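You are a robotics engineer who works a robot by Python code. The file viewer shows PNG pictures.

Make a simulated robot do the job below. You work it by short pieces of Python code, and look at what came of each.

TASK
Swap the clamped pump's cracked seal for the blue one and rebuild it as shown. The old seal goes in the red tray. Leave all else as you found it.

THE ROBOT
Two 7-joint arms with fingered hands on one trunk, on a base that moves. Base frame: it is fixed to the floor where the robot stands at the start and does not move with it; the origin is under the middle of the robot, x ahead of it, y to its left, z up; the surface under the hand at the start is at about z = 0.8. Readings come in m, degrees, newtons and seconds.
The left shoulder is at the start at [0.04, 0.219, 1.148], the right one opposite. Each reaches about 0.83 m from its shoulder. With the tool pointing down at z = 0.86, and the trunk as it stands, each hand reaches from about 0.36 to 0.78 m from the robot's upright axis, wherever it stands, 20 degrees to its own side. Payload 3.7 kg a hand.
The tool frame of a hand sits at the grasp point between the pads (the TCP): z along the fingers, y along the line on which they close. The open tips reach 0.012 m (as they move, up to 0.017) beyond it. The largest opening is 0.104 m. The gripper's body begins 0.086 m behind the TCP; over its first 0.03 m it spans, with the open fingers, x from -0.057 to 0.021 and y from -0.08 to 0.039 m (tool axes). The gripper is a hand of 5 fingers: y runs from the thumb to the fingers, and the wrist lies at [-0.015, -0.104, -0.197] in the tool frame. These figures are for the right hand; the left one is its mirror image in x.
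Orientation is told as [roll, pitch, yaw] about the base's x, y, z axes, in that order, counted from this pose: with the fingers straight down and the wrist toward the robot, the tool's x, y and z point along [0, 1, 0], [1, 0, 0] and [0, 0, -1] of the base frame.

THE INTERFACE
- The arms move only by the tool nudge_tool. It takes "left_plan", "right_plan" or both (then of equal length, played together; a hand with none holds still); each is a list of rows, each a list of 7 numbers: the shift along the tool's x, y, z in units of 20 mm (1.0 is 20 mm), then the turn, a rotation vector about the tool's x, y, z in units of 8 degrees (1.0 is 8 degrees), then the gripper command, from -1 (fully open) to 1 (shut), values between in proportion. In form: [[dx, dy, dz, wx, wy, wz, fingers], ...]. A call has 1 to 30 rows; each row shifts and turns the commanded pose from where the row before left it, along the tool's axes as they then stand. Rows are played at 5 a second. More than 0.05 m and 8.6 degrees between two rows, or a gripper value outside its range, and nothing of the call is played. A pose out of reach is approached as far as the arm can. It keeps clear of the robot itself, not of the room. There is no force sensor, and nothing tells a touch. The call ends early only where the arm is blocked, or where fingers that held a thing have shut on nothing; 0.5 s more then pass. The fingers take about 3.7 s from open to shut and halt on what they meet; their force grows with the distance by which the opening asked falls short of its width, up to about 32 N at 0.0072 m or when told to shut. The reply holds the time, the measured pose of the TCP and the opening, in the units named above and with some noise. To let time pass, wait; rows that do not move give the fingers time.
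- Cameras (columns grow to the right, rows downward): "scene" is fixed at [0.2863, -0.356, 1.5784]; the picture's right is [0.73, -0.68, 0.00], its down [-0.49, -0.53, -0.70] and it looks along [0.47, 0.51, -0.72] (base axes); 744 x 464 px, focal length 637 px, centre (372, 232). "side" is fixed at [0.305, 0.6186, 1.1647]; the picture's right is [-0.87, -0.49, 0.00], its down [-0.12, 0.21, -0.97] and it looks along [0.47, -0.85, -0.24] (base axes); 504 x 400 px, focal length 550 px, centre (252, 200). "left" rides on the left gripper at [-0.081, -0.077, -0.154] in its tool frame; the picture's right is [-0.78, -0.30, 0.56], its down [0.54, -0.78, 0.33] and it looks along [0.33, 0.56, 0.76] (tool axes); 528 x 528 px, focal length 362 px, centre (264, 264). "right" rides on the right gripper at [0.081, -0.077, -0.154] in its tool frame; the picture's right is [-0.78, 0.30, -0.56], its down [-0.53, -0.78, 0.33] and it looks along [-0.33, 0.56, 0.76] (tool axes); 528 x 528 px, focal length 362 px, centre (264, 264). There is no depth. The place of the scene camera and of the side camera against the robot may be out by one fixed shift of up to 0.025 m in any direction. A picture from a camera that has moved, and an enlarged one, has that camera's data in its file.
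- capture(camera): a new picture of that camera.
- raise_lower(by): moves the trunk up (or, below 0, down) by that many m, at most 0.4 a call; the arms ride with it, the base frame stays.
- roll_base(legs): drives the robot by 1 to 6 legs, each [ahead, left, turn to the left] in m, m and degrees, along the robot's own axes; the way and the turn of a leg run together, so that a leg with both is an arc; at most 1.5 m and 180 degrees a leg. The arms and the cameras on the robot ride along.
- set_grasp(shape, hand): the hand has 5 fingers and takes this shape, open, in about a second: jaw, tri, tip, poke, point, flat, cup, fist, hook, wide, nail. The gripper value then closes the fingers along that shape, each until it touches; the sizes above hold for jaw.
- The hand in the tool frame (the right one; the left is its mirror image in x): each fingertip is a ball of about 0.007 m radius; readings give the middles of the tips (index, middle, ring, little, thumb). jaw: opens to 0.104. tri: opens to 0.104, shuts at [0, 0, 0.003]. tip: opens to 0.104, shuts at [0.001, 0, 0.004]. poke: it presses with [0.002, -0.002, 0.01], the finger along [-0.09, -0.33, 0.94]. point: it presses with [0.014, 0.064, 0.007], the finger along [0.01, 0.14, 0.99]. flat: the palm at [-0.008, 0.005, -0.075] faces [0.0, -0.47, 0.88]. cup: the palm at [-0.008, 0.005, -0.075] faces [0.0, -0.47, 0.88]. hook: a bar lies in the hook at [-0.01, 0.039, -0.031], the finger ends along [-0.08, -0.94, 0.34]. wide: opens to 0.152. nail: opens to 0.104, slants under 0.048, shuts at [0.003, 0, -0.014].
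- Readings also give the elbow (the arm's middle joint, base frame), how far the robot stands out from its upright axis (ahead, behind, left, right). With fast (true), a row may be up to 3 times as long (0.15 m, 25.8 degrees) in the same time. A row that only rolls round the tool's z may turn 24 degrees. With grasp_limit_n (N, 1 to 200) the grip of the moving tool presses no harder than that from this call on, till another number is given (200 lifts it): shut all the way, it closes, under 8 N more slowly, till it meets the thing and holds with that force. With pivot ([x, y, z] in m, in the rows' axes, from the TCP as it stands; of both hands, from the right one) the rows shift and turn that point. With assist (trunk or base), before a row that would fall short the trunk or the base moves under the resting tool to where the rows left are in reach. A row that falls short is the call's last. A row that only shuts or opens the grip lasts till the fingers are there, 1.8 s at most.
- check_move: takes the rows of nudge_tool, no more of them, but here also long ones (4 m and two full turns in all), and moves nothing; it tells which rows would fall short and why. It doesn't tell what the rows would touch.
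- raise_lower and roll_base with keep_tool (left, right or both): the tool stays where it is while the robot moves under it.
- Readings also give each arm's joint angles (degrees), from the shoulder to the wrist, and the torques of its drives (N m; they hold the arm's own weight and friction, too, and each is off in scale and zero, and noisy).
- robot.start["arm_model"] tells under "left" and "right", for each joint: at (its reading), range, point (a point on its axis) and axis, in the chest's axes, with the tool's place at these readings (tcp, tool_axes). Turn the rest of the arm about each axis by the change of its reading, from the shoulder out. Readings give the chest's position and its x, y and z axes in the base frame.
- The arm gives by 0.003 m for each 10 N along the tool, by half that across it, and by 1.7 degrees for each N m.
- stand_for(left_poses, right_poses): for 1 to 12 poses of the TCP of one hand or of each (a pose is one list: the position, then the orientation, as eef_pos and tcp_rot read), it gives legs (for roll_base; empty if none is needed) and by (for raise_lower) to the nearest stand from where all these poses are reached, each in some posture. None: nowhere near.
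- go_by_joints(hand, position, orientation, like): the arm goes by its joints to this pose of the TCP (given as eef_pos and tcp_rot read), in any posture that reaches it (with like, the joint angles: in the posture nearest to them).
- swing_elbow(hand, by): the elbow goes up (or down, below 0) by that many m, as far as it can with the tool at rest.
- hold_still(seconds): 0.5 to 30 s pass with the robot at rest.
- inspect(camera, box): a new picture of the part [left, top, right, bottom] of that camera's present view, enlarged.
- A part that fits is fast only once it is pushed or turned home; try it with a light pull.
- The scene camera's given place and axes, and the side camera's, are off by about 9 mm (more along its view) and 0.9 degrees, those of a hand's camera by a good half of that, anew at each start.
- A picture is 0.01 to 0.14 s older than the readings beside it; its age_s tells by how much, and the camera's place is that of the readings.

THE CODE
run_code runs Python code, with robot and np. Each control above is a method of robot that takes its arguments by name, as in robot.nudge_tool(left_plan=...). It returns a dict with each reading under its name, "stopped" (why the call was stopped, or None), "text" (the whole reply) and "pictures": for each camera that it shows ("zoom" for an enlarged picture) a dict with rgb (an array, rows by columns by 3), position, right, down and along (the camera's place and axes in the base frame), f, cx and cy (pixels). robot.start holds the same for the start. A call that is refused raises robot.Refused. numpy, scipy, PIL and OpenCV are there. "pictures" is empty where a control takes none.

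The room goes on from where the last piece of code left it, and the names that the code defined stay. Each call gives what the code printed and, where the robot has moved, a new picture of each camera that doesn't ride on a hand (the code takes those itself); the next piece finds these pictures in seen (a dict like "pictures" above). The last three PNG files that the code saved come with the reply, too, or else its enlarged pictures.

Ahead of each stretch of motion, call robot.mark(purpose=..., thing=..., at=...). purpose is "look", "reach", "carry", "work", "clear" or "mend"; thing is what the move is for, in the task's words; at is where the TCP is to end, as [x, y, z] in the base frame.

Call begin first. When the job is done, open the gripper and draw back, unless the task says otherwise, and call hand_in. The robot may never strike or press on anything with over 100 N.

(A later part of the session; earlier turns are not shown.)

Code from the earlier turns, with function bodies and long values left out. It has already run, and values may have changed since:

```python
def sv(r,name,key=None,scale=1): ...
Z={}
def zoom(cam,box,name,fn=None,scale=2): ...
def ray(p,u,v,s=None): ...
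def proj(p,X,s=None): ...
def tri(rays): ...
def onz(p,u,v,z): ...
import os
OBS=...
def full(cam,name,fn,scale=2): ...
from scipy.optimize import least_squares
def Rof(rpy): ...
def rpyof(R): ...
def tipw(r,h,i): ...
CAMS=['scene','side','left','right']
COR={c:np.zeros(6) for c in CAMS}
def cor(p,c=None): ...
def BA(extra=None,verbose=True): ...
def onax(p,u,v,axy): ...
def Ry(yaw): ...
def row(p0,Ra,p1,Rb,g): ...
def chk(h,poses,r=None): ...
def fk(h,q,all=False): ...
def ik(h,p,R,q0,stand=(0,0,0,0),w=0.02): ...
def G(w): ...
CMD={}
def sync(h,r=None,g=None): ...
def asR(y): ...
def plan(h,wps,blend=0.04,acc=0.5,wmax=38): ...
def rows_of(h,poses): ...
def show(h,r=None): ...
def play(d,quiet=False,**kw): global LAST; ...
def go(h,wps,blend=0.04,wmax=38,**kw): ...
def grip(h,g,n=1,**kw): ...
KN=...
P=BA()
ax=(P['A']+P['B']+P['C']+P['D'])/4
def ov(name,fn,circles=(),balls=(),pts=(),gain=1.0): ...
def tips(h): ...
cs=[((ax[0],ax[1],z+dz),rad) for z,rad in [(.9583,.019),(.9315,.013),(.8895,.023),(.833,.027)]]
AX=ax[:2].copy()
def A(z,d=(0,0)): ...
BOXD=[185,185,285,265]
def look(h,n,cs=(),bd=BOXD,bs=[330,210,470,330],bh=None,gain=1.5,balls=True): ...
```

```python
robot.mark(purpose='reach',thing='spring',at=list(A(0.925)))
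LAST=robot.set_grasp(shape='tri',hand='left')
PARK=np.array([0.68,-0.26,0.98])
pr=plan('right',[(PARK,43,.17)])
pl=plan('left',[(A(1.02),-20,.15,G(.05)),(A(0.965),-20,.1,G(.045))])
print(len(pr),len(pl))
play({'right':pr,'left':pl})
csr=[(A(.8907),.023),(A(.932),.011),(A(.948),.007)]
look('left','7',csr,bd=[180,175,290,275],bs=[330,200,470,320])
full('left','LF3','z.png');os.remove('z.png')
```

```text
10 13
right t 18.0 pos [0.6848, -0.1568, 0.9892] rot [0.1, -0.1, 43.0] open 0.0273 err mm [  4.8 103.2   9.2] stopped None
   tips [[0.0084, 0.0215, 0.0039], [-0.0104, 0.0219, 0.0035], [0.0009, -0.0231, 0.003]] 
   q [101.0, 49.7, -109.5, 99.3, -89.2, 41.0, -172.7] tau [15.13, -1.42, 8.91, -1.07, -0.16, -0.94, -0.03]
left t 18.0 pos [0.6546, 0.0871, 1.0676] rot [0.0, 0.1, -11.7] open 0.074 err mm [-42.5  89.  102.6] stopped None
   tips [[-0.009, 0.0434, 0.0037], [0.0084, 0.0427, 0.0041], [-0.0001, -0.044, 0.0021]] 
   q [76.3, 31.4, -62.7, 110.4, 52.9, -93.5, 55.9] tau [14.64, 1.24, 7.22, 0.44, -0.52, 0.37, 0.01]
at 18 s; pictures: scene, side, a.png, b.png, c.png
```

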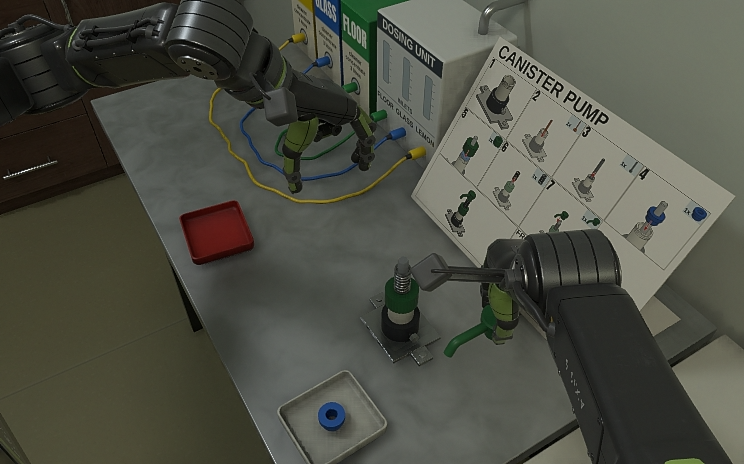

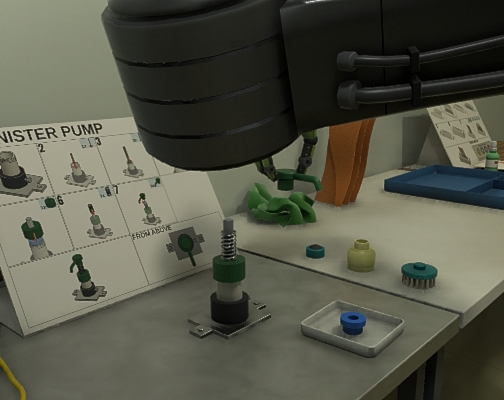

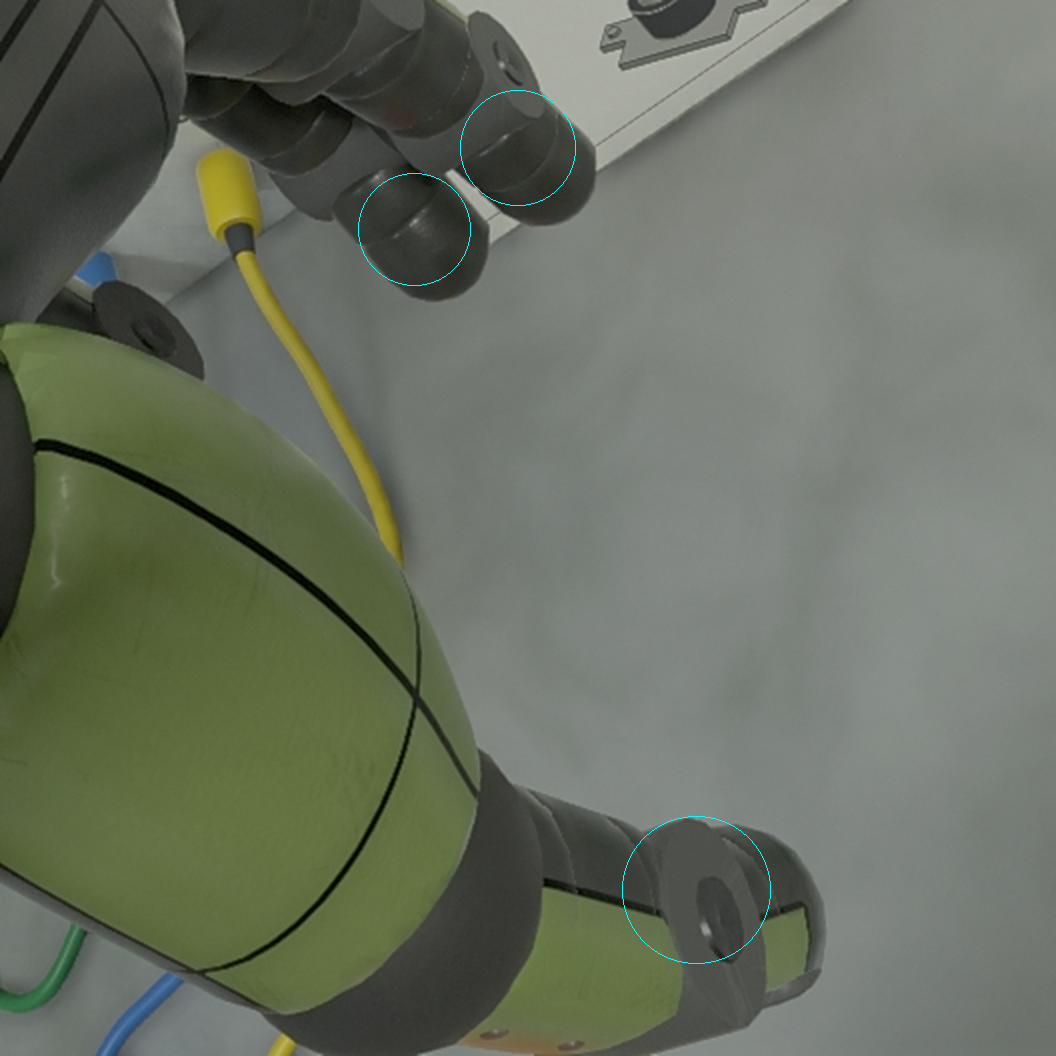

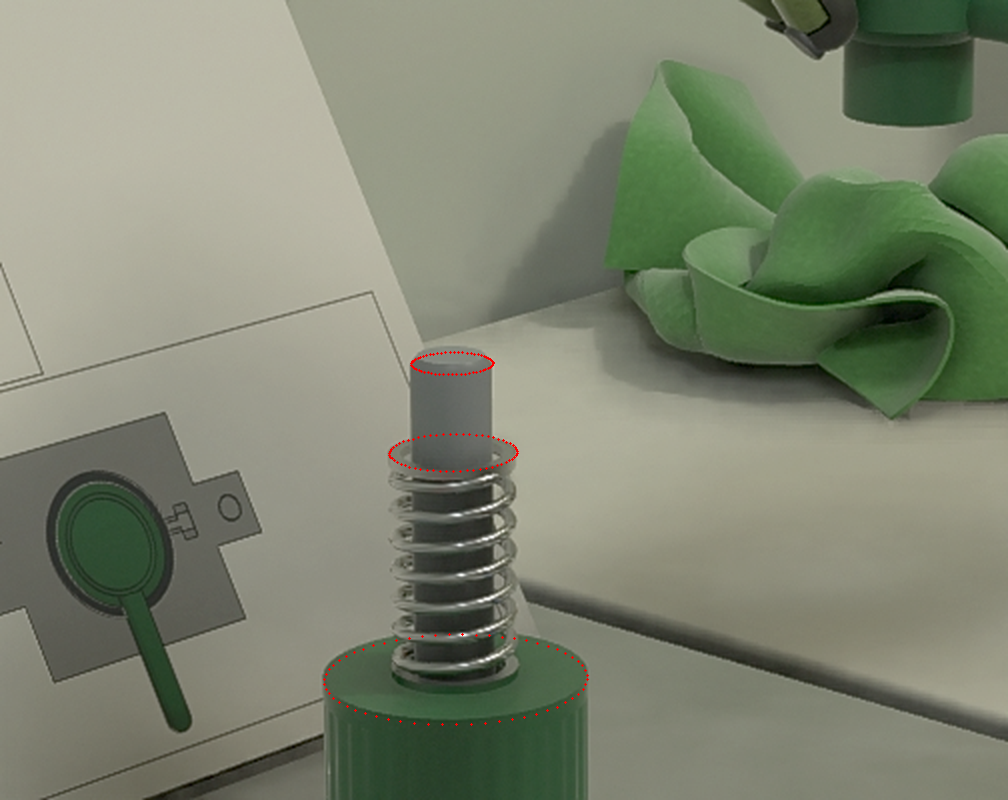

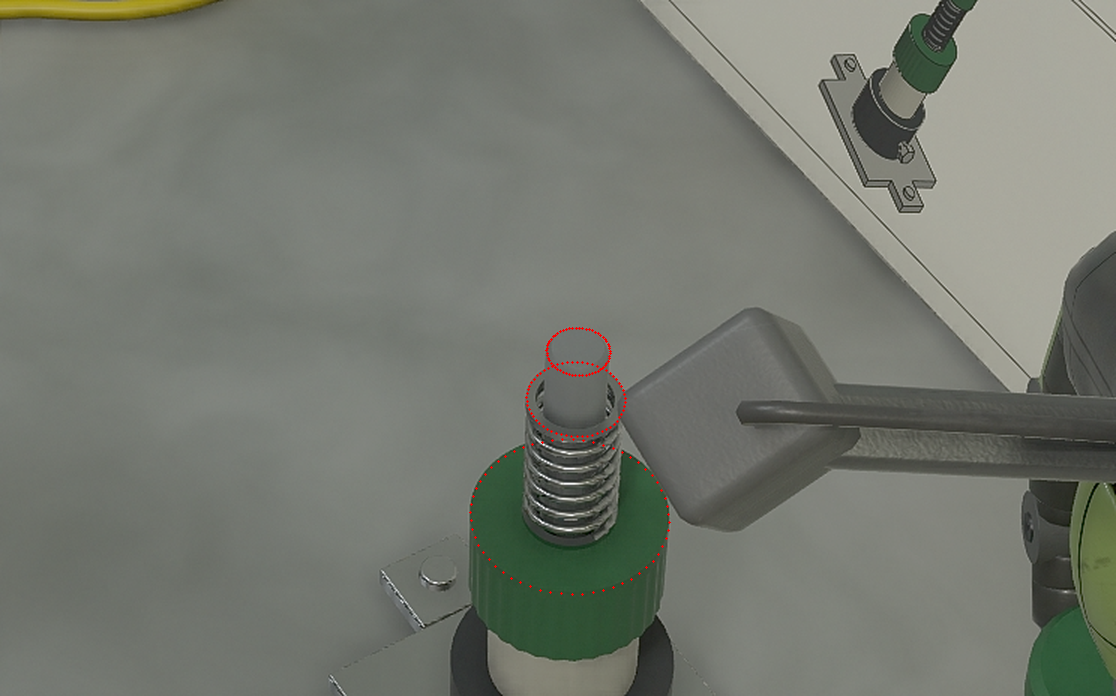

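```python
print([l for l in LAST['text'].split('\n') if ':' not in l[:32] or 'short' in l or 'row' in l], LAST.keys())
print(pr[5][0],pl[5][0],rpyof(pl[5][1]),pl[5][2])
CMD['right']=list(pr[5]);CMD['left']=list(pl[5])
_play=play
def play(d,quiet=False,**kw):
    N=max(len(v) for v in d.values());d={h:v+[v[-1]]*(N-len(v)) for h,v in d.items()}
    k=int(np.ceil(N/30))
    t=robot.check_move(**{h+'_plan':rows_of(h,v[::-1][::k][::-1]) for h,v in d.items()})['text']
    if 'short' in t: raise RuntimeError(t[:600])
    r=_play(d,quiet,**kw)
    for h in d:
        if r['stopped'] or np.linalg.norm(np.array(r[h+'_eef_pos'])-CMD[h][0])>.012 or 'short' in r['text']: raise RuntimeError(r['text'])
    return r
PARK=np.array([0.66,-0.29,0.98])
pr=plan('right',[(PARK,15,.17)])
pl=plan('left',[(A(1.01),-20,.12,G(.05)),(A(0.965),-20,.08,G(.045))])
print(len(pr),len(pl));pr+= [pr[-1]]*(len(pl)-len(pr))
print(robot.check_move(right_plan=rows_of('right',pr),left_plan=rows_of('left',pl))['text'])
```

```text
['right hand out of reach, approached as far as the arm can: row 6 (row 6: joint 7 at its end (1 is at the shoulder); short by 0.006 m and 0.0 degrees)', "left joints allow a turn about the tool's z of: [190.0, -150.0]", "right joints allow a turn about the tool's z of: [350.0, 0.0]"] dict_keys(['stopped', 'text', 'time', 'left_eef_pos', 'left_tcp_rot', 'left_opening', 'left_shape', 'left_fingertips', 'left_joint angles', 'left_joint torques', 'left_elbow', 'right_eef_pos', 'right_tcp_rot', 'right_opening', 'right_shape', 'right_fingertips', 'right_joint angles', 'right_joint torques', 'right_elbow', 'right hand out of reach, approached as far as the arm can', "left joints allow a turn about the tool's z of", "right joints allow a turn about the tool's z of", 'trunk travel left (down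, up)', 'robot x, y, heading', 'stands out', 'chest position', 'chest axes', 'pictures'])
[ 0.6865 -0.1625  0.9887] [0.6561 0.0851 1.066 ] [ -0.0043   0.0417 -11.6483] -0.39518278227646875
6 9
every row is in reach
left fingertips at the last pose, as now bent (base frame): [[0.733, -0.025, 0.963], [0.739, -0.008, 0.963], [0.698, 0.024, 1.022], [0.7, 0.035, 1.028], [0.654, 0.013, 0.964]]
right fingertips at the last pose, as now bent (base frame): [[0.676, -0.271, 0.977], [0.682, -0.289, 0.977], [0.66, -0.31, 1.047], [0.662, -0.322, 1.052], [0.636, -0.291, 0.978]]
at 18 s; pictures: scene, side
```

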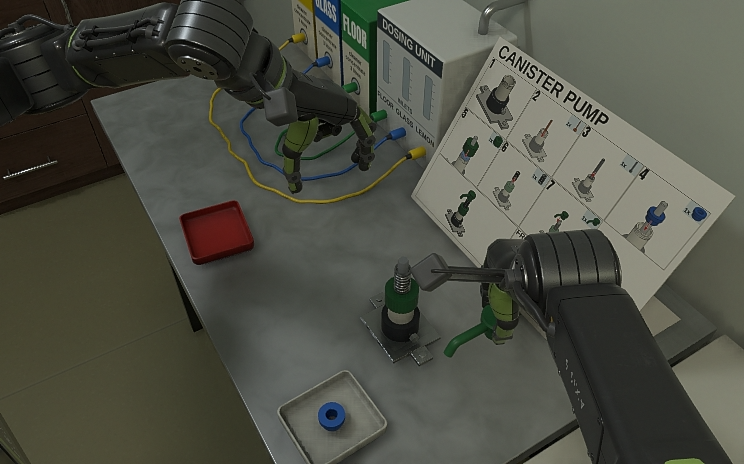

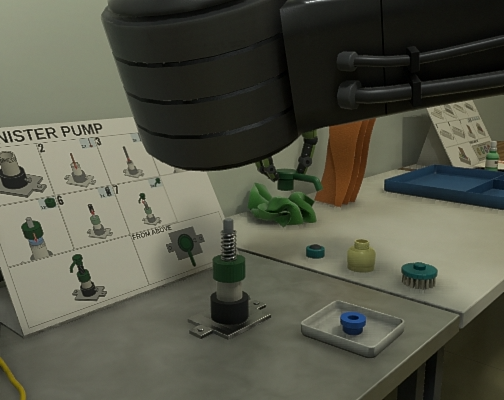

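```python
robot.mark(purpose='reach',thing='spring',at=list(A(0.925)))
play({'right':pr,'left':pl})
look('left','7',csr,bd=[180,175,290,275],bs=[330,200,470,320])
full('left','LF3','z.png');os.remove('z.png')
```

```text
right t 20.2 pos [0.6583, -0.2857, 0.9804] rot [0.1, -0.1, 15.0] open 0.0272 err mm [-1.7  4.3  0.4] stopped None
   tips [[0.0084, 0.0215, 0.0039], [-0.0104, 0.0219, 0.0035], [0.0013, -0.023, 0.0033]] 
   q [102.7, 68.1, -112.0, 109.3, -109.9, 46.3, -144.4] tau [12.14, -2.82, 8.71, -0.84, -0.34, -0.81, -0.1]
left t 20.2 pos [0.6969, -0.0019, 0.9664] rot [0.0, 0.0, -19.7] open 0.0452 err mm [-0.2 -0.   1.4] stopped None
   tips [[-0.0095, 0.0298, 0.0044], [0.009, 0.0305, 0.0039], [-0.0005, -0.0299, 0.0024]] 
   q [69.2, 18.3, -71.3, 92.7, 42.5, -77.3, 49.5] tau [16.63, 0.05, 7.71, 2.08, -0.49, 0.36, 0.16]
at 20 s; pictures: scene, side, a.png, b.png, c.png
```

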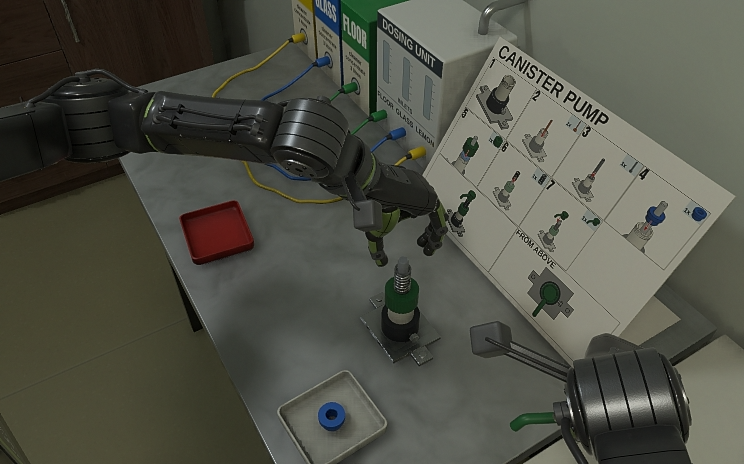

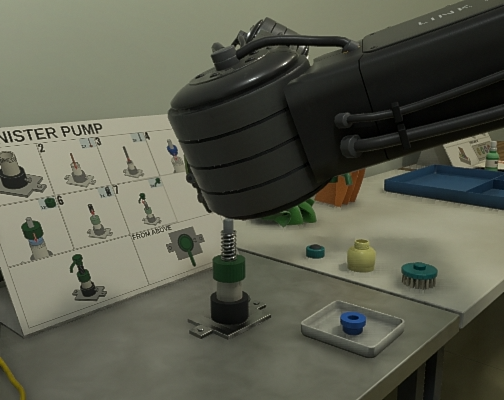

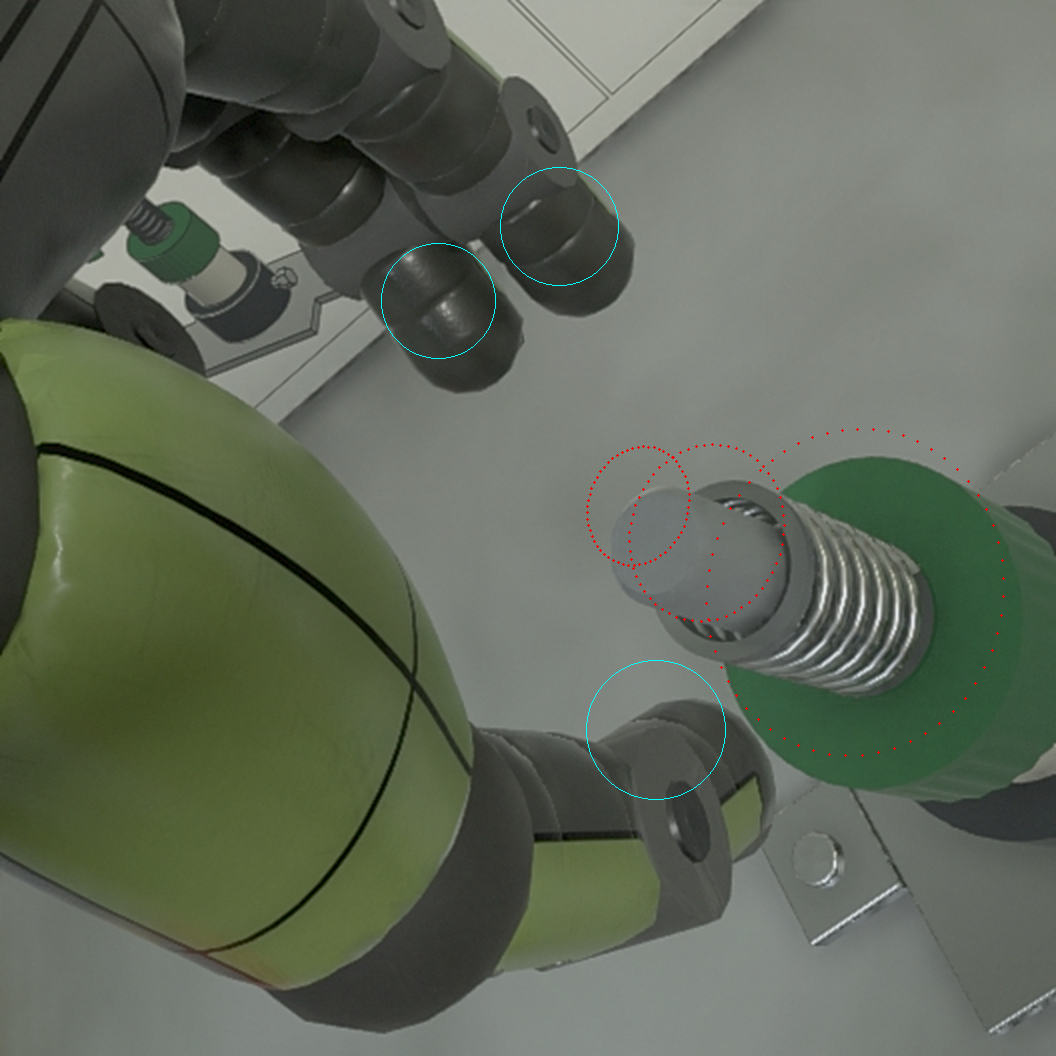

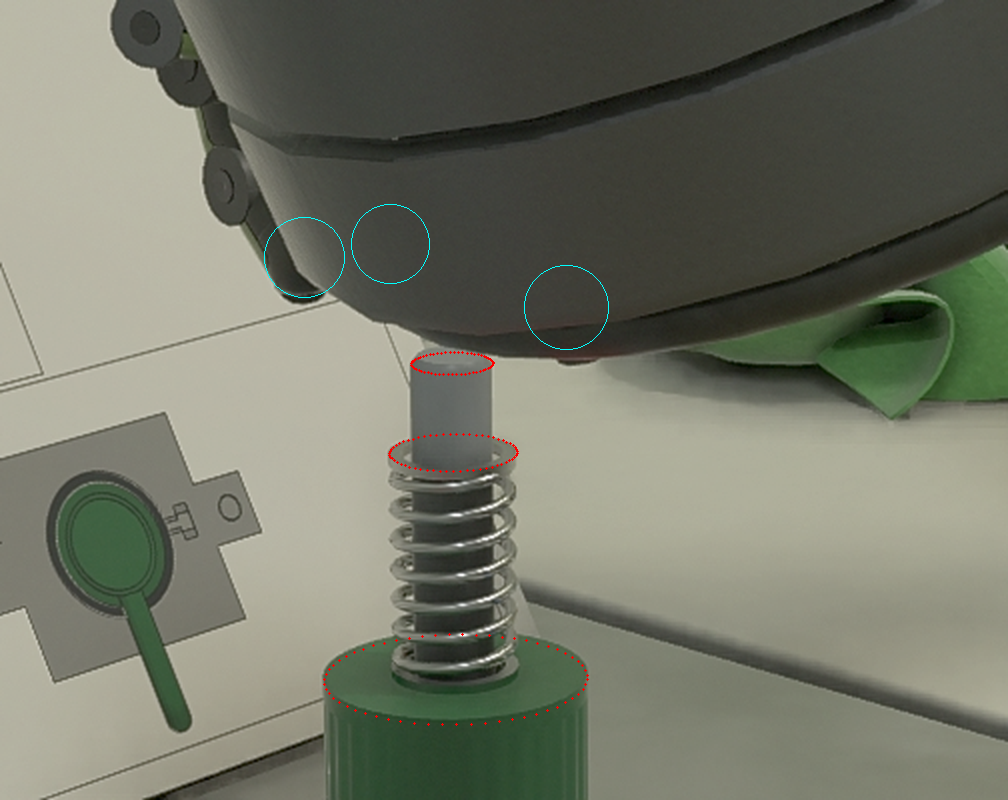

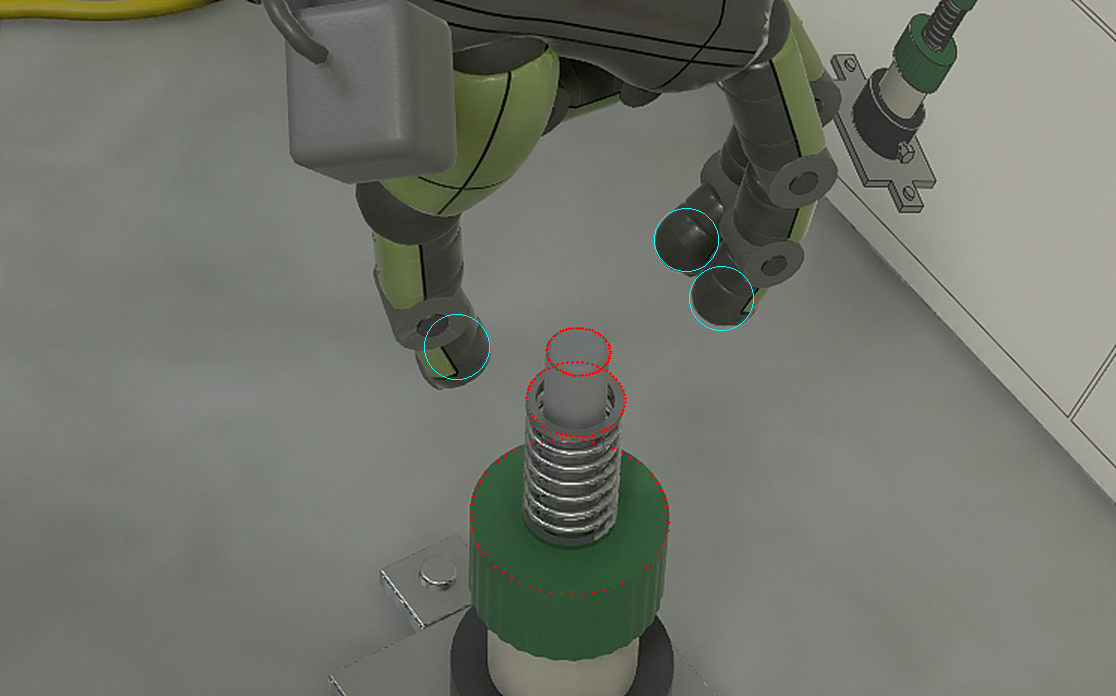

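```python
CMD['right'][0]=np.array([0.6585,-0.2855,0.9803])
r=LAST
for n,uv in dict(bl=(815,858),tl=(813,944),A=(990,1031),cbm=(610,96)).items(): OBS[n]['H7']=uv
KN=[k for k in KN if k[3]<.002]
KN+=[('H7',(575,257),tipw(r,'left',0),.0005),('H7',(463,333),tipw(r,'left',1),.0005),('S7',(723,296),tipw(r,'left',0),.001),('S7',(686,240),tipw(r,'left',1),.001),('D7',(303,264),tipw(r,'left',1),.0015)]
def BA2():
    names=list(OBS);used=sorted(set(k for n in names for k in OBS[n]))
    gk={k:tuple(Z[k]['position']) for k in used if Z[k]['cam'] in('left','right')};gs=sorted(set(gk.values()));ng=len(gs)
    def res(x,pr=False):
        C={c:x[6*i:6*i+6] for i,c in enumerate(CAMS)};Gp=x[24:24+6*ng].reshape(-1,6);P=dict(zip(names,x[24+6*ng:].reshape(-1,3)))
        Q={k:cor(Z[k],C[Z[k]['cam']]+(Gp[gs.index(gk[k])] if k in gk else 0)) for k in used};r=[]
        for n in names:
            for k,uv in OBS[n].items():
                e=proj(Q[k],P[n])-uv;r+=list(e/1.5)
                if pr and np.abs(e).max()>2.5: print(n,k,e)
        for k,uv,X,s in KN:
            q=cor(Z[k],C[Z[k]['cam']]);d=(X-q['position'])@q['along'];e=(proj(q,X)-uv)/q['f']/q['scale']*d;r+=list(e/s)
            if pr: print('kn',k,e)
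        for c in CAMS:
            sp,sr=(.014,.9) if c in('scene','side') else (.0035,.4)
            r+=list(C[c][:3]/sp)+list(C[c][3:]/np.radians(sr))
        r+=list((Gp[:,:3]/.0008).ravel())+list((Gp[:,3:]/np.radians(.06)).ravel())
        zs=[P[n][2] for n in 'A B C D tl tr'.split()];r+=list((np.array(zs)-np.mean(zs))/.0003)
        r+=[(P['cbl'][2]-P['cbr'][2])/.0005,(P['cbl'][2]-P['tfr'][2]-.001)/.0015]
        return np.array(r)
    x0=np.r_[np.concatenate([COR[c] for c in CAMS]),np.zeros(6*ng),np.concatenate([P[n] for n in names])]
    s=least_squares(res,x0,loss='soft_l1',x_scale=0.01,max_nfev=40);res(s.x,True)
    for i,c in enumerate(CAMS): COR[c]=s.x[6*i:6*i+6];print(c,COR[c][:3],np.degrees(COR[c][3:]))
    return dict(zip(names,s.x[24+6*ng:].reshape(-1,3)))
P=BA2();ax=(P['A']+P['B']+P['C']+P['D'])/4;print(ax,P['blue'],P['tfr'],P['cbl'])
dz=ax[2]-.8043
csr=[((ax[0],ax[1],z+dz),rad) for z,rad in [(.8907,.023),(.9315,.011),(.948,.007)]]
for k,f in (('H7','a.png'),('S7','c.png')): ov(k,f,csr,tips('left'),gain=1.5)
```

```text
D RF2 [ 0.4157 -2.6297]
tl LF2 [ 2.8927 -1.0636]
tr RF1 [-0.7941 -2.5519]
cbm RF2 [-1.2185  2.5682]
dos SF [ 0.4926 -3.1473]
dos LF [-3.6817 -1.5498]
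kn RF2 [0.0011 0.0001]
kn RF2 [-0.0004  0.0002]
kn D3 [ 0.0002 -0.    ]
kn D3 [-0.0002  0.0001]
kn LF2 [0.0015 0.0013]
kn LF2 [-0.0002  0.0029]
kn H7 [ 0.     -0.0001]
kn H7 [-0.0011 -0.0002]
kn S7 [-0.      0.0008]
kn S7 [0.0002 0.0002]
kn D7 [-0.0003 -0.0007]
scene [0.0155 0.0118 0.0123] [-0.1031  0.4363  1.0633]
side [-0.0052  0.004   0.0085] [-0.214  -0.2215 -0.1049]
left [-0.0032  0.0013 -0.0024] [-0.3732 -0.0549  0.6744]
right [ 0.0024 -0.0009  0.0049] [-0.653  -0.0384  0.5767]
[ 0.6959 -0.0012  0.8055] [ 0.5274 -0.0461  0.8256] [ 0.4116 -0.1777  0.8   ] [0.9076 0.1799 0.8032]
at 20 s; pictures: a.png, c.png
```

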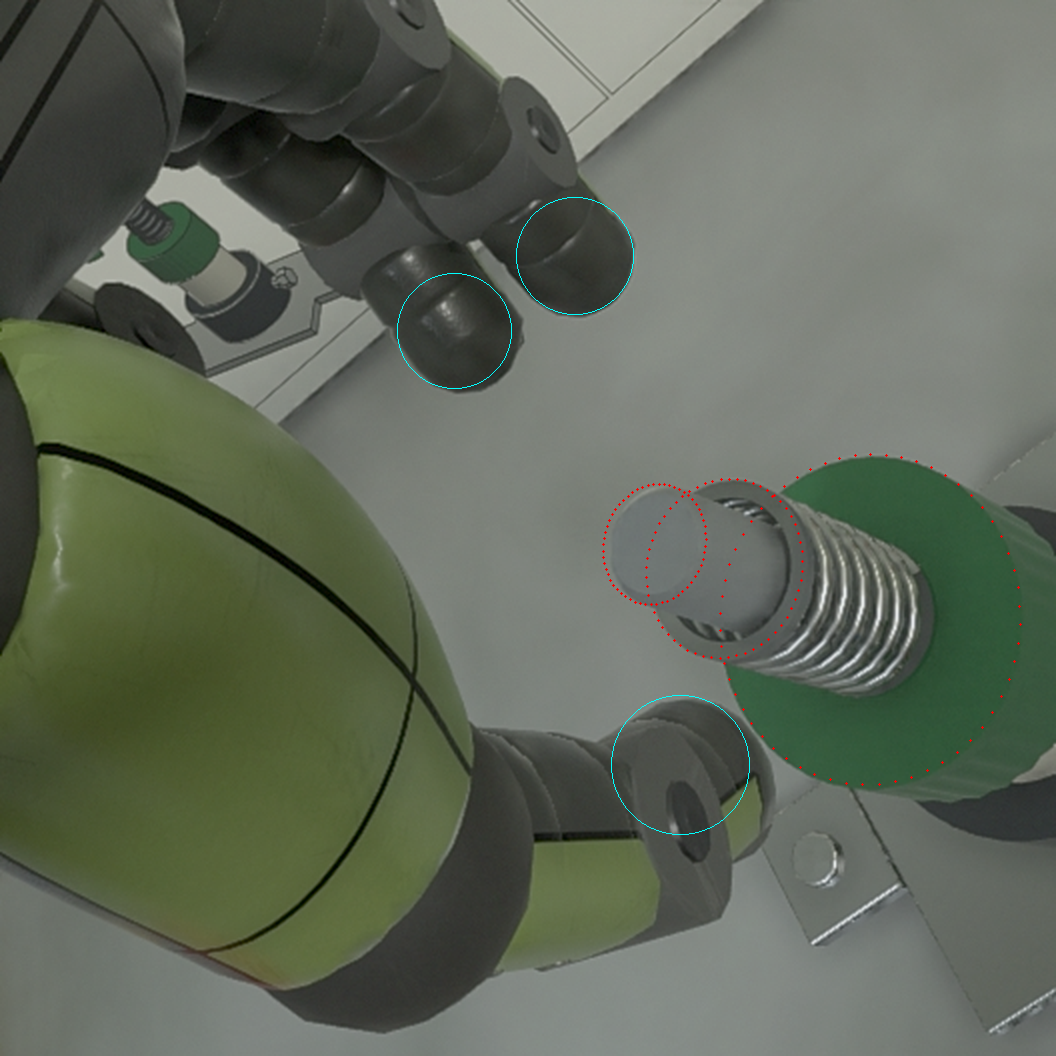

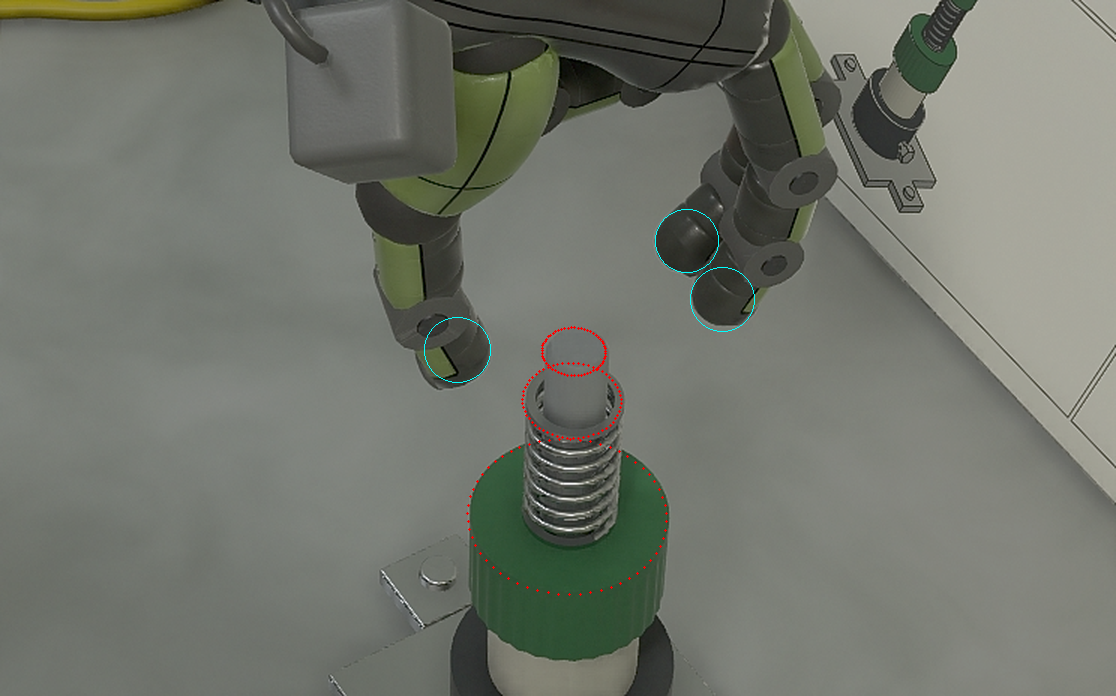

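```python
AXR=AX.copy(); AX=np.array([0.6965,-0.0017]); CMD['left'][0]=CMD['left'][0]+[0,0,.001]
robot.mark(purpose='reach',thing='spring',at=list(A(0.924)))
go('left',[(A(0.924),-20,.06,G(.034))])
grip('left',1,2,grasp_limit_n=9)
csr=[(A(.892),.023),(A(.9327),.011),(A(.9492),.007)]
look('left','8',csr,bd=[180,195,290,295],bs=[330,200,470,320])
```

```text
left t 21.7 pos [0.6944, -0.0018, 0.9238] rot [0.0, -0.1, -19.7] open 0.0334 err mm [-2.1 -0.1 -0.2] stopped None
   tips [[-0.0092, 0.0235, 0.0043], [0.0097, 0.0241, 0.0043], [-0.0004, -0.0242, 0.0036]] 
   q [65.0, 18.5, -73.1, 91.5, 38.5, -73.3, 50.0] tau [15.79, 0.0, 7.54, 2.18, -0.39, 0.39, 0.04]
left t 23.4 pos [0.6944, -0.0018, 0.9239] rot [0.0, -0.1, -19.7] open 0.0118 err mm [-2.1 -0.1 -0.1] stopped None
   tips [[-0.01, 0.0103, 0.0036], [0.0084, 0.0133, 0.0033], [-0.0004, -0.017, 0.0031]] 
   q [65.0, 18.5, -73.1, 91.5, 38.5, -73.3, 50.0] tau [16.35, 1.1, 7.74, 2.55, -0.37, 0.28, 0.03]
at 23 s; pictures: scene, side, a.png, b.png, c.png
```

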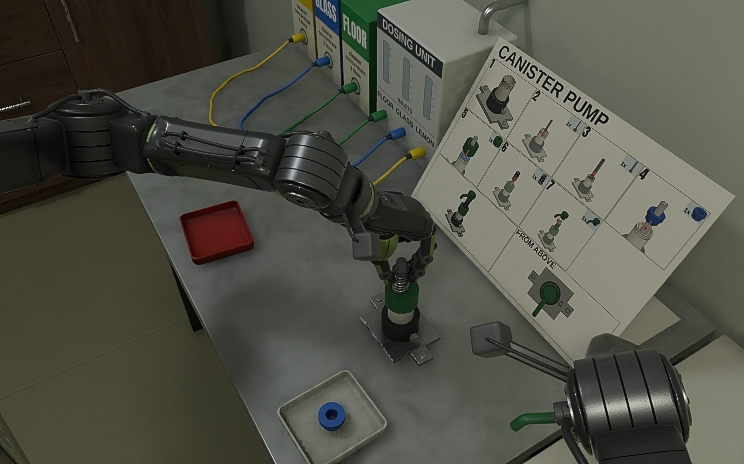

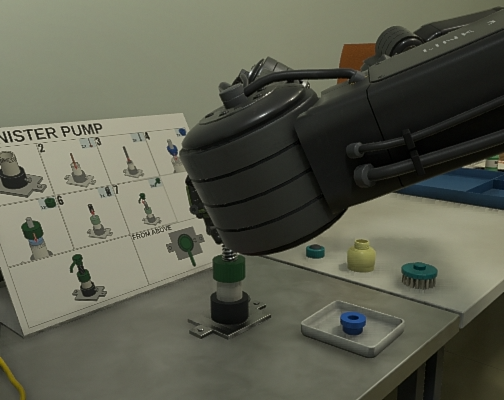

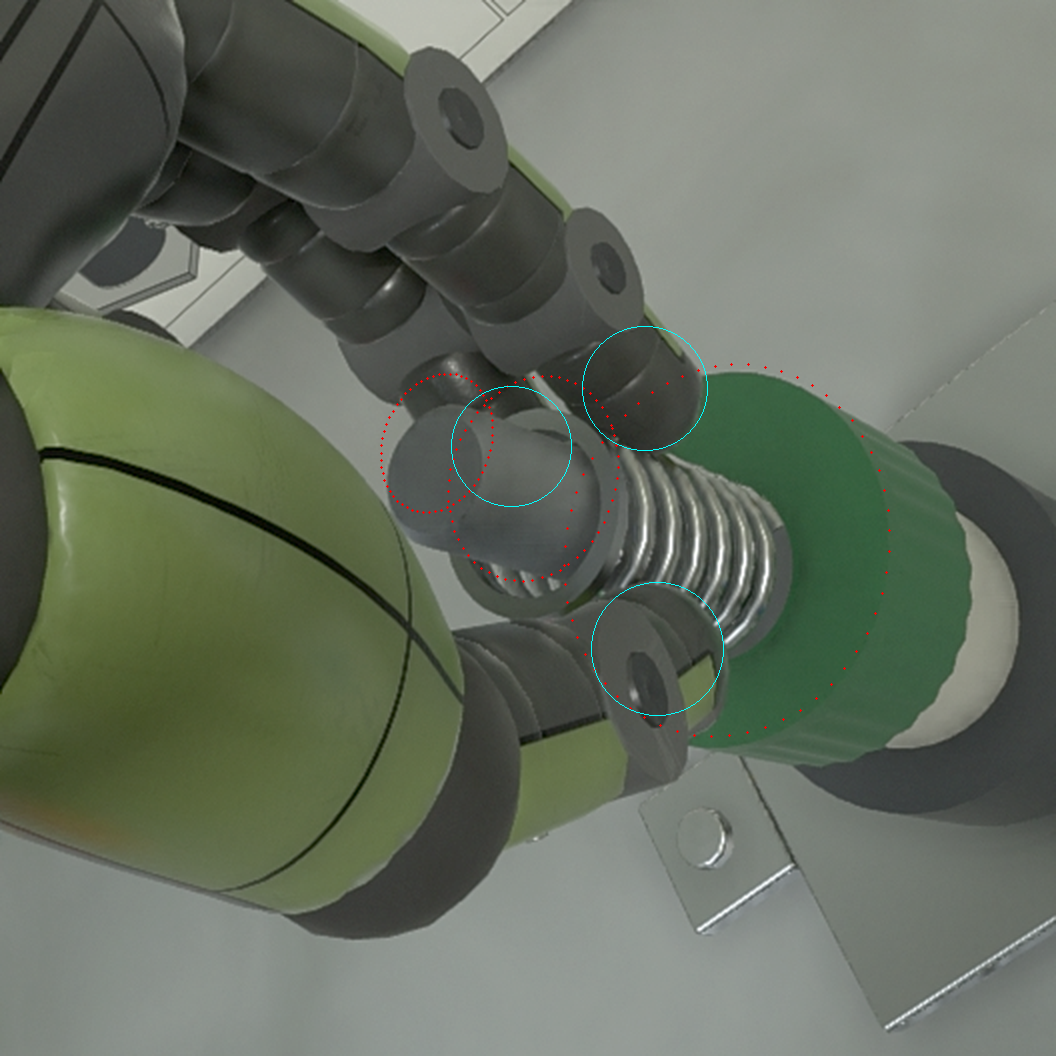

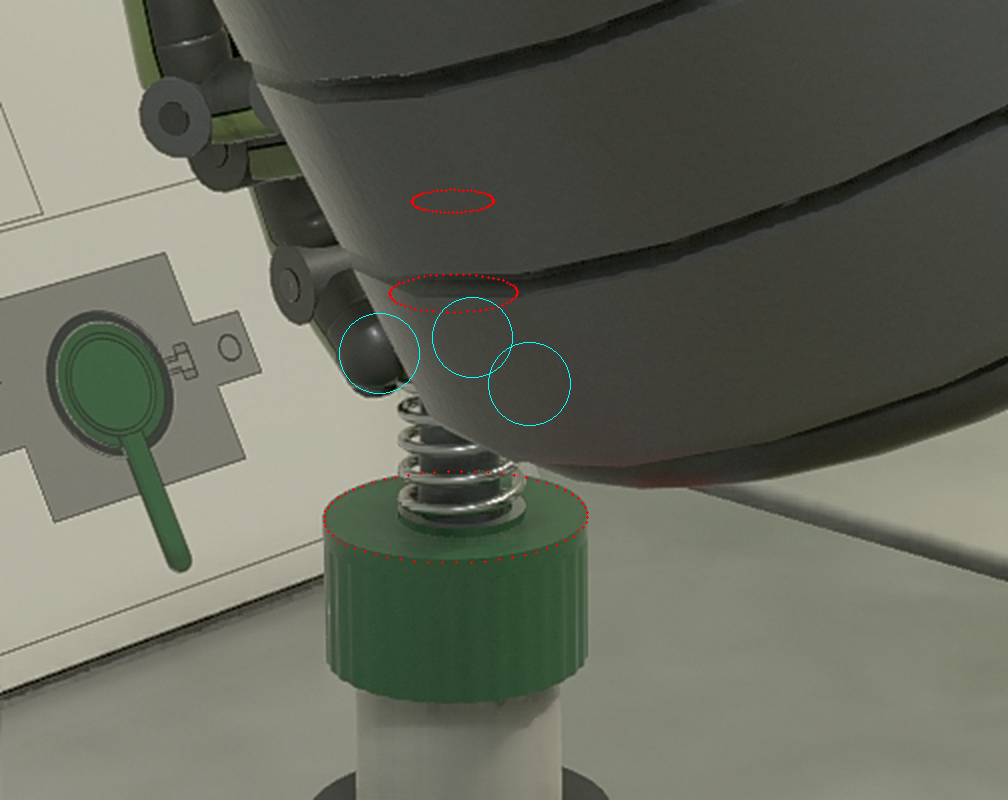

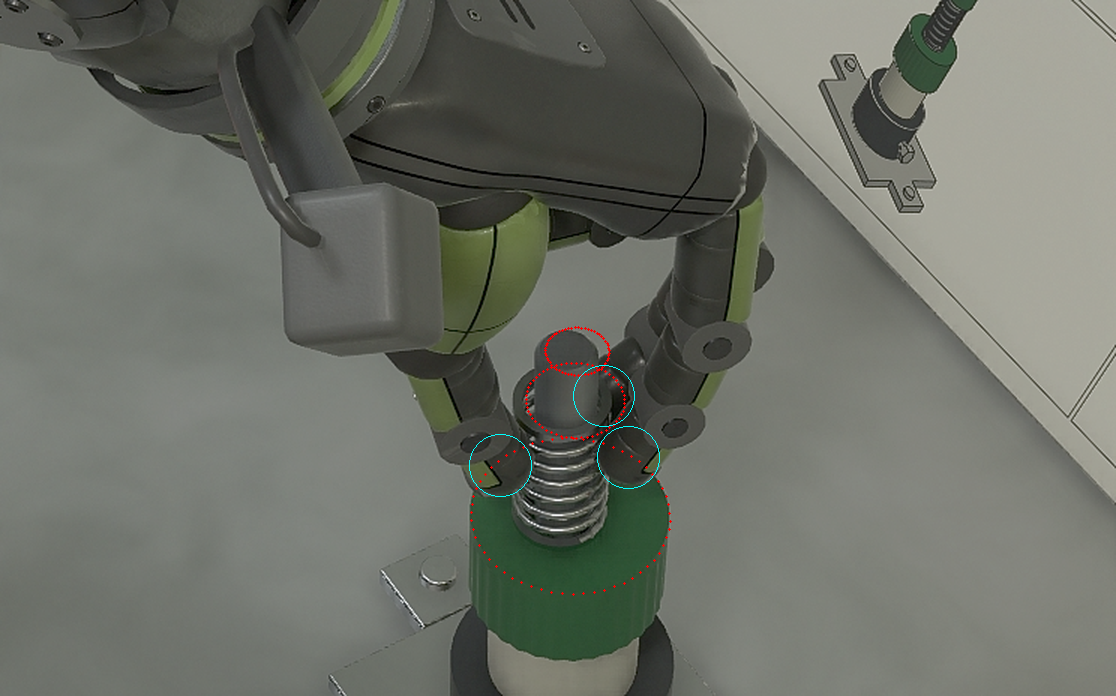

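```python
dS=(0.0022,-0.0012)
robot.mark(purpose='carry',thing='spring',at=list(A(0.998,dS)))
go('left',[(A(0.927,dS),-20,.02),(A(0.998,dS),-20,.05)],blend=.002)
look('left','9',csr,bd=[180,165,290,275],bs=[330,200,470,320])
```

```text
left t 25.7 pos [0.6981, -0.0031, 0.9993] rot [0.0, -0.1, -19.7] open 0.0127 err mm [-0.6 -0.2  1.3] stopped None
   tips [[-0.0095, 0.0101, 0.0046], [0.0084, 0.0133, 0.0033], [-0.0003, -0.0185, 0.003]] 
   q [72.3, 17.9, -69.6, 93.3, 45.3, -80.3, 48.9] tau [16.21, 1.28, 7.46, 2.09, -0.45, 0.37, 0.1]
at 26 s; pictures: scene, side, a.png, b.png, c.png
```

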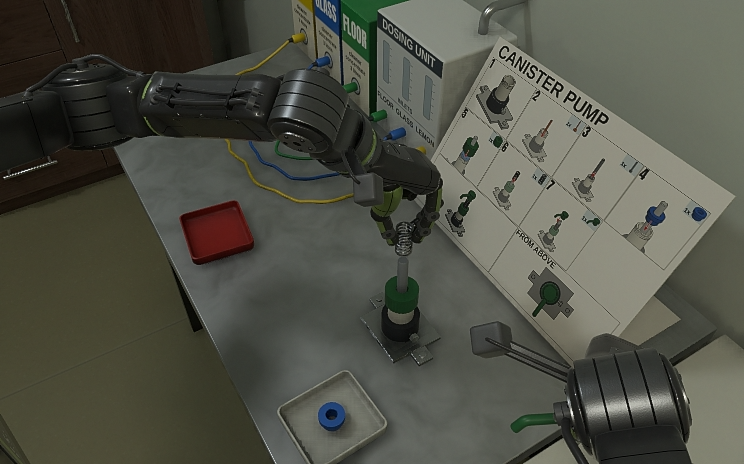

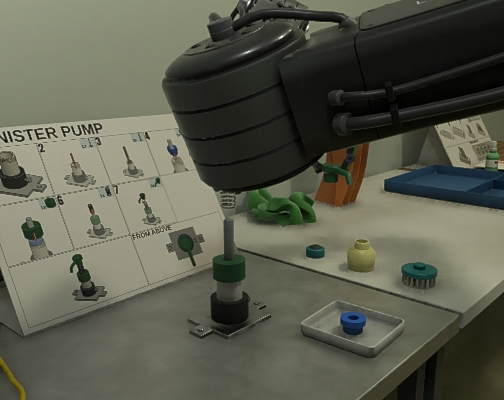

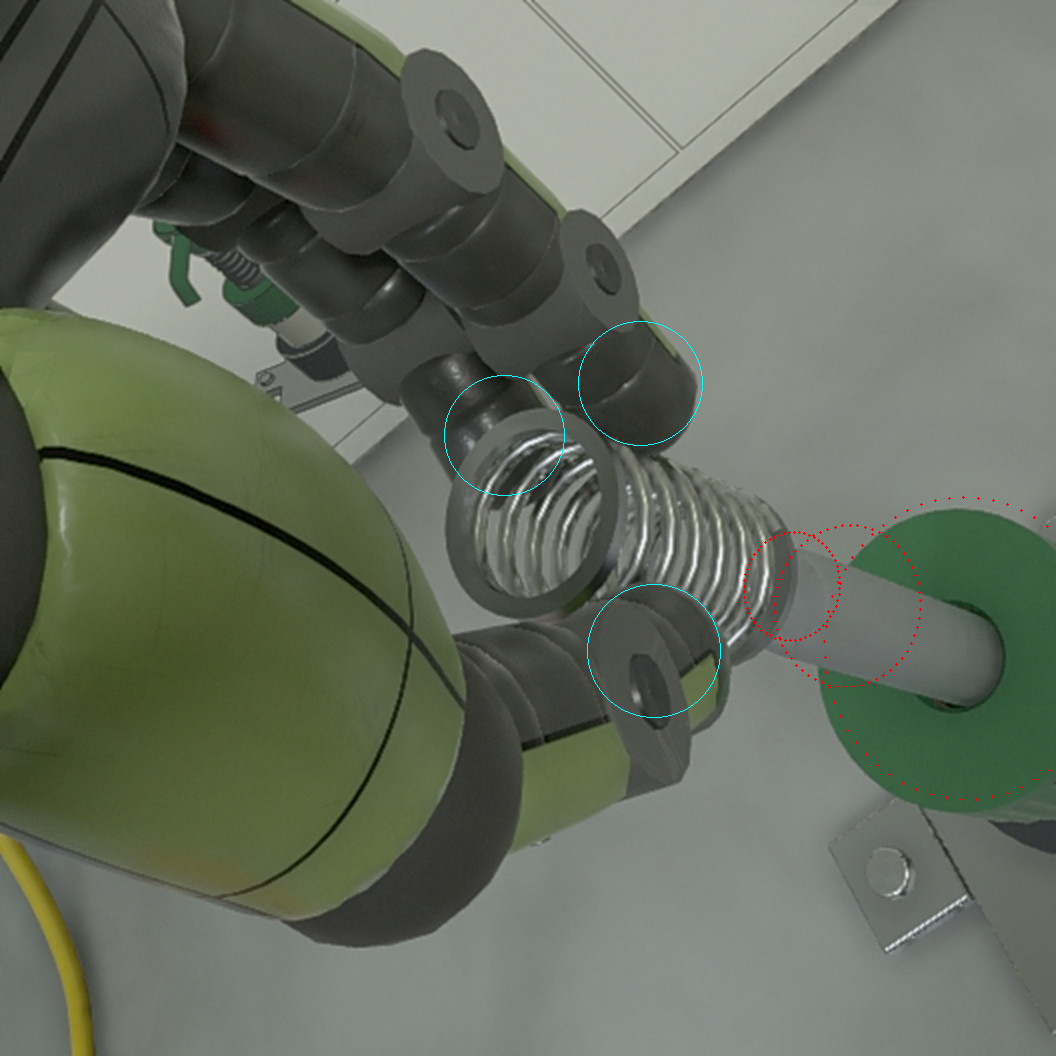

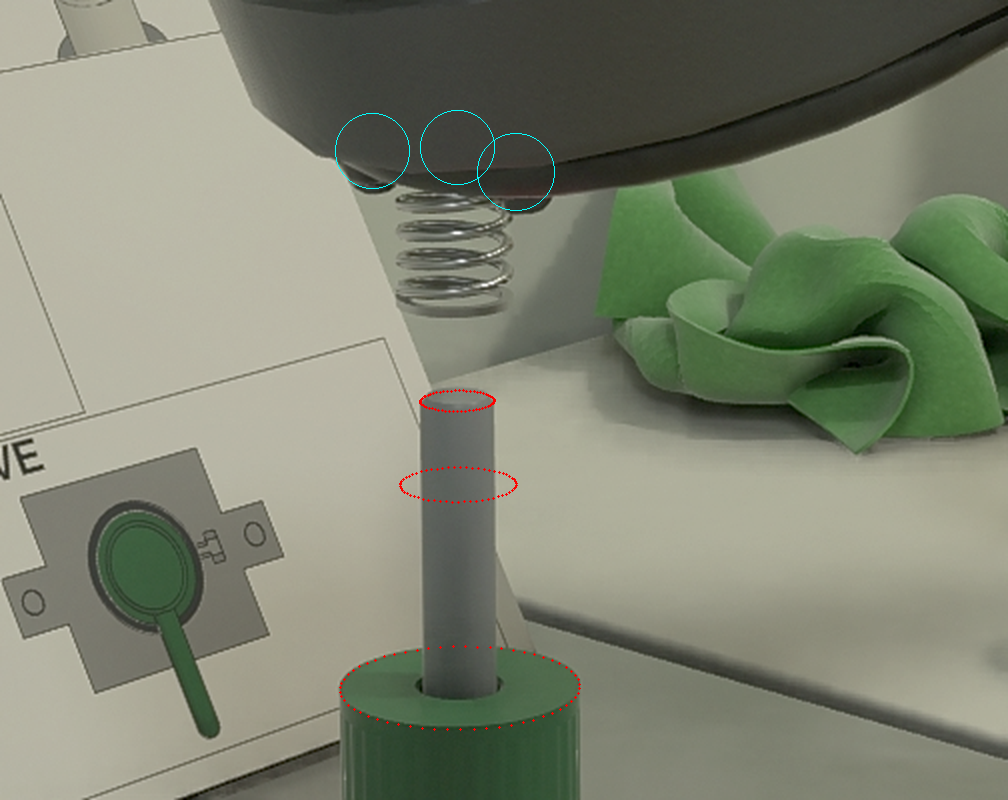

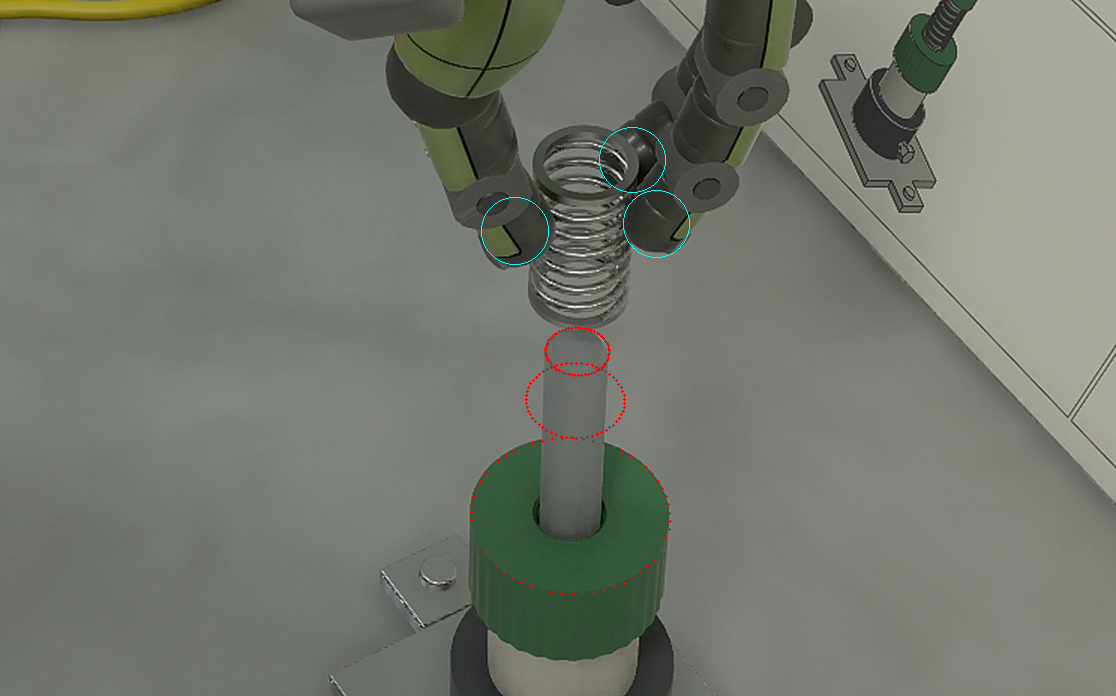

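```python
print(onax(cor(Z['D0']),465,752,P['A']),onax(cor(Z['D0']),465,771,P['A']),onax(cor(Z['D9']),454,304,A(0)))
SP=np.array([0.735,0.15,0.8322])
robot.mark(purpose='carry',thing='spring',at=list(SP))
go('left',[((0.712,0.05,0.995),-20,.18),(SP+[0,0,.07],-20,.18),(SP+[0,0,.012],-20,.12),(SP,-20,.02)],blend=[.03,.04,0])
look('left','10',[((SP[0]-dS[0],SP[1]-dS[1],.8005),.011)],bd=[80,300,190,400],bs=[310,190,430,280])
```

```text
(-0.0, 0.8062) (0.0, 0.801) (0.0005, 0.9682)
left t 28.8 pos [0.7325, 0.1509, 0.8322] rot [-0.1, -0.1, -19.7] open 0.011 err mm [-2.5  0.9  0. ] stopped None
   tips [[-0.0095, 0.0101, 0.0046], [0.0093, 0.0136, 0.0042], [-0.001, -0.0164, 0.002]] 
   q [55.3, 34.6, -70.1, 83.5, 43.6, -52.5, 32.2] tau [15.47, 3.31, 7.36, 3.0, -0.19, 0.47, 0.08]
at 29 s; pictures: scene, side, a.png, b.png, c.png
```

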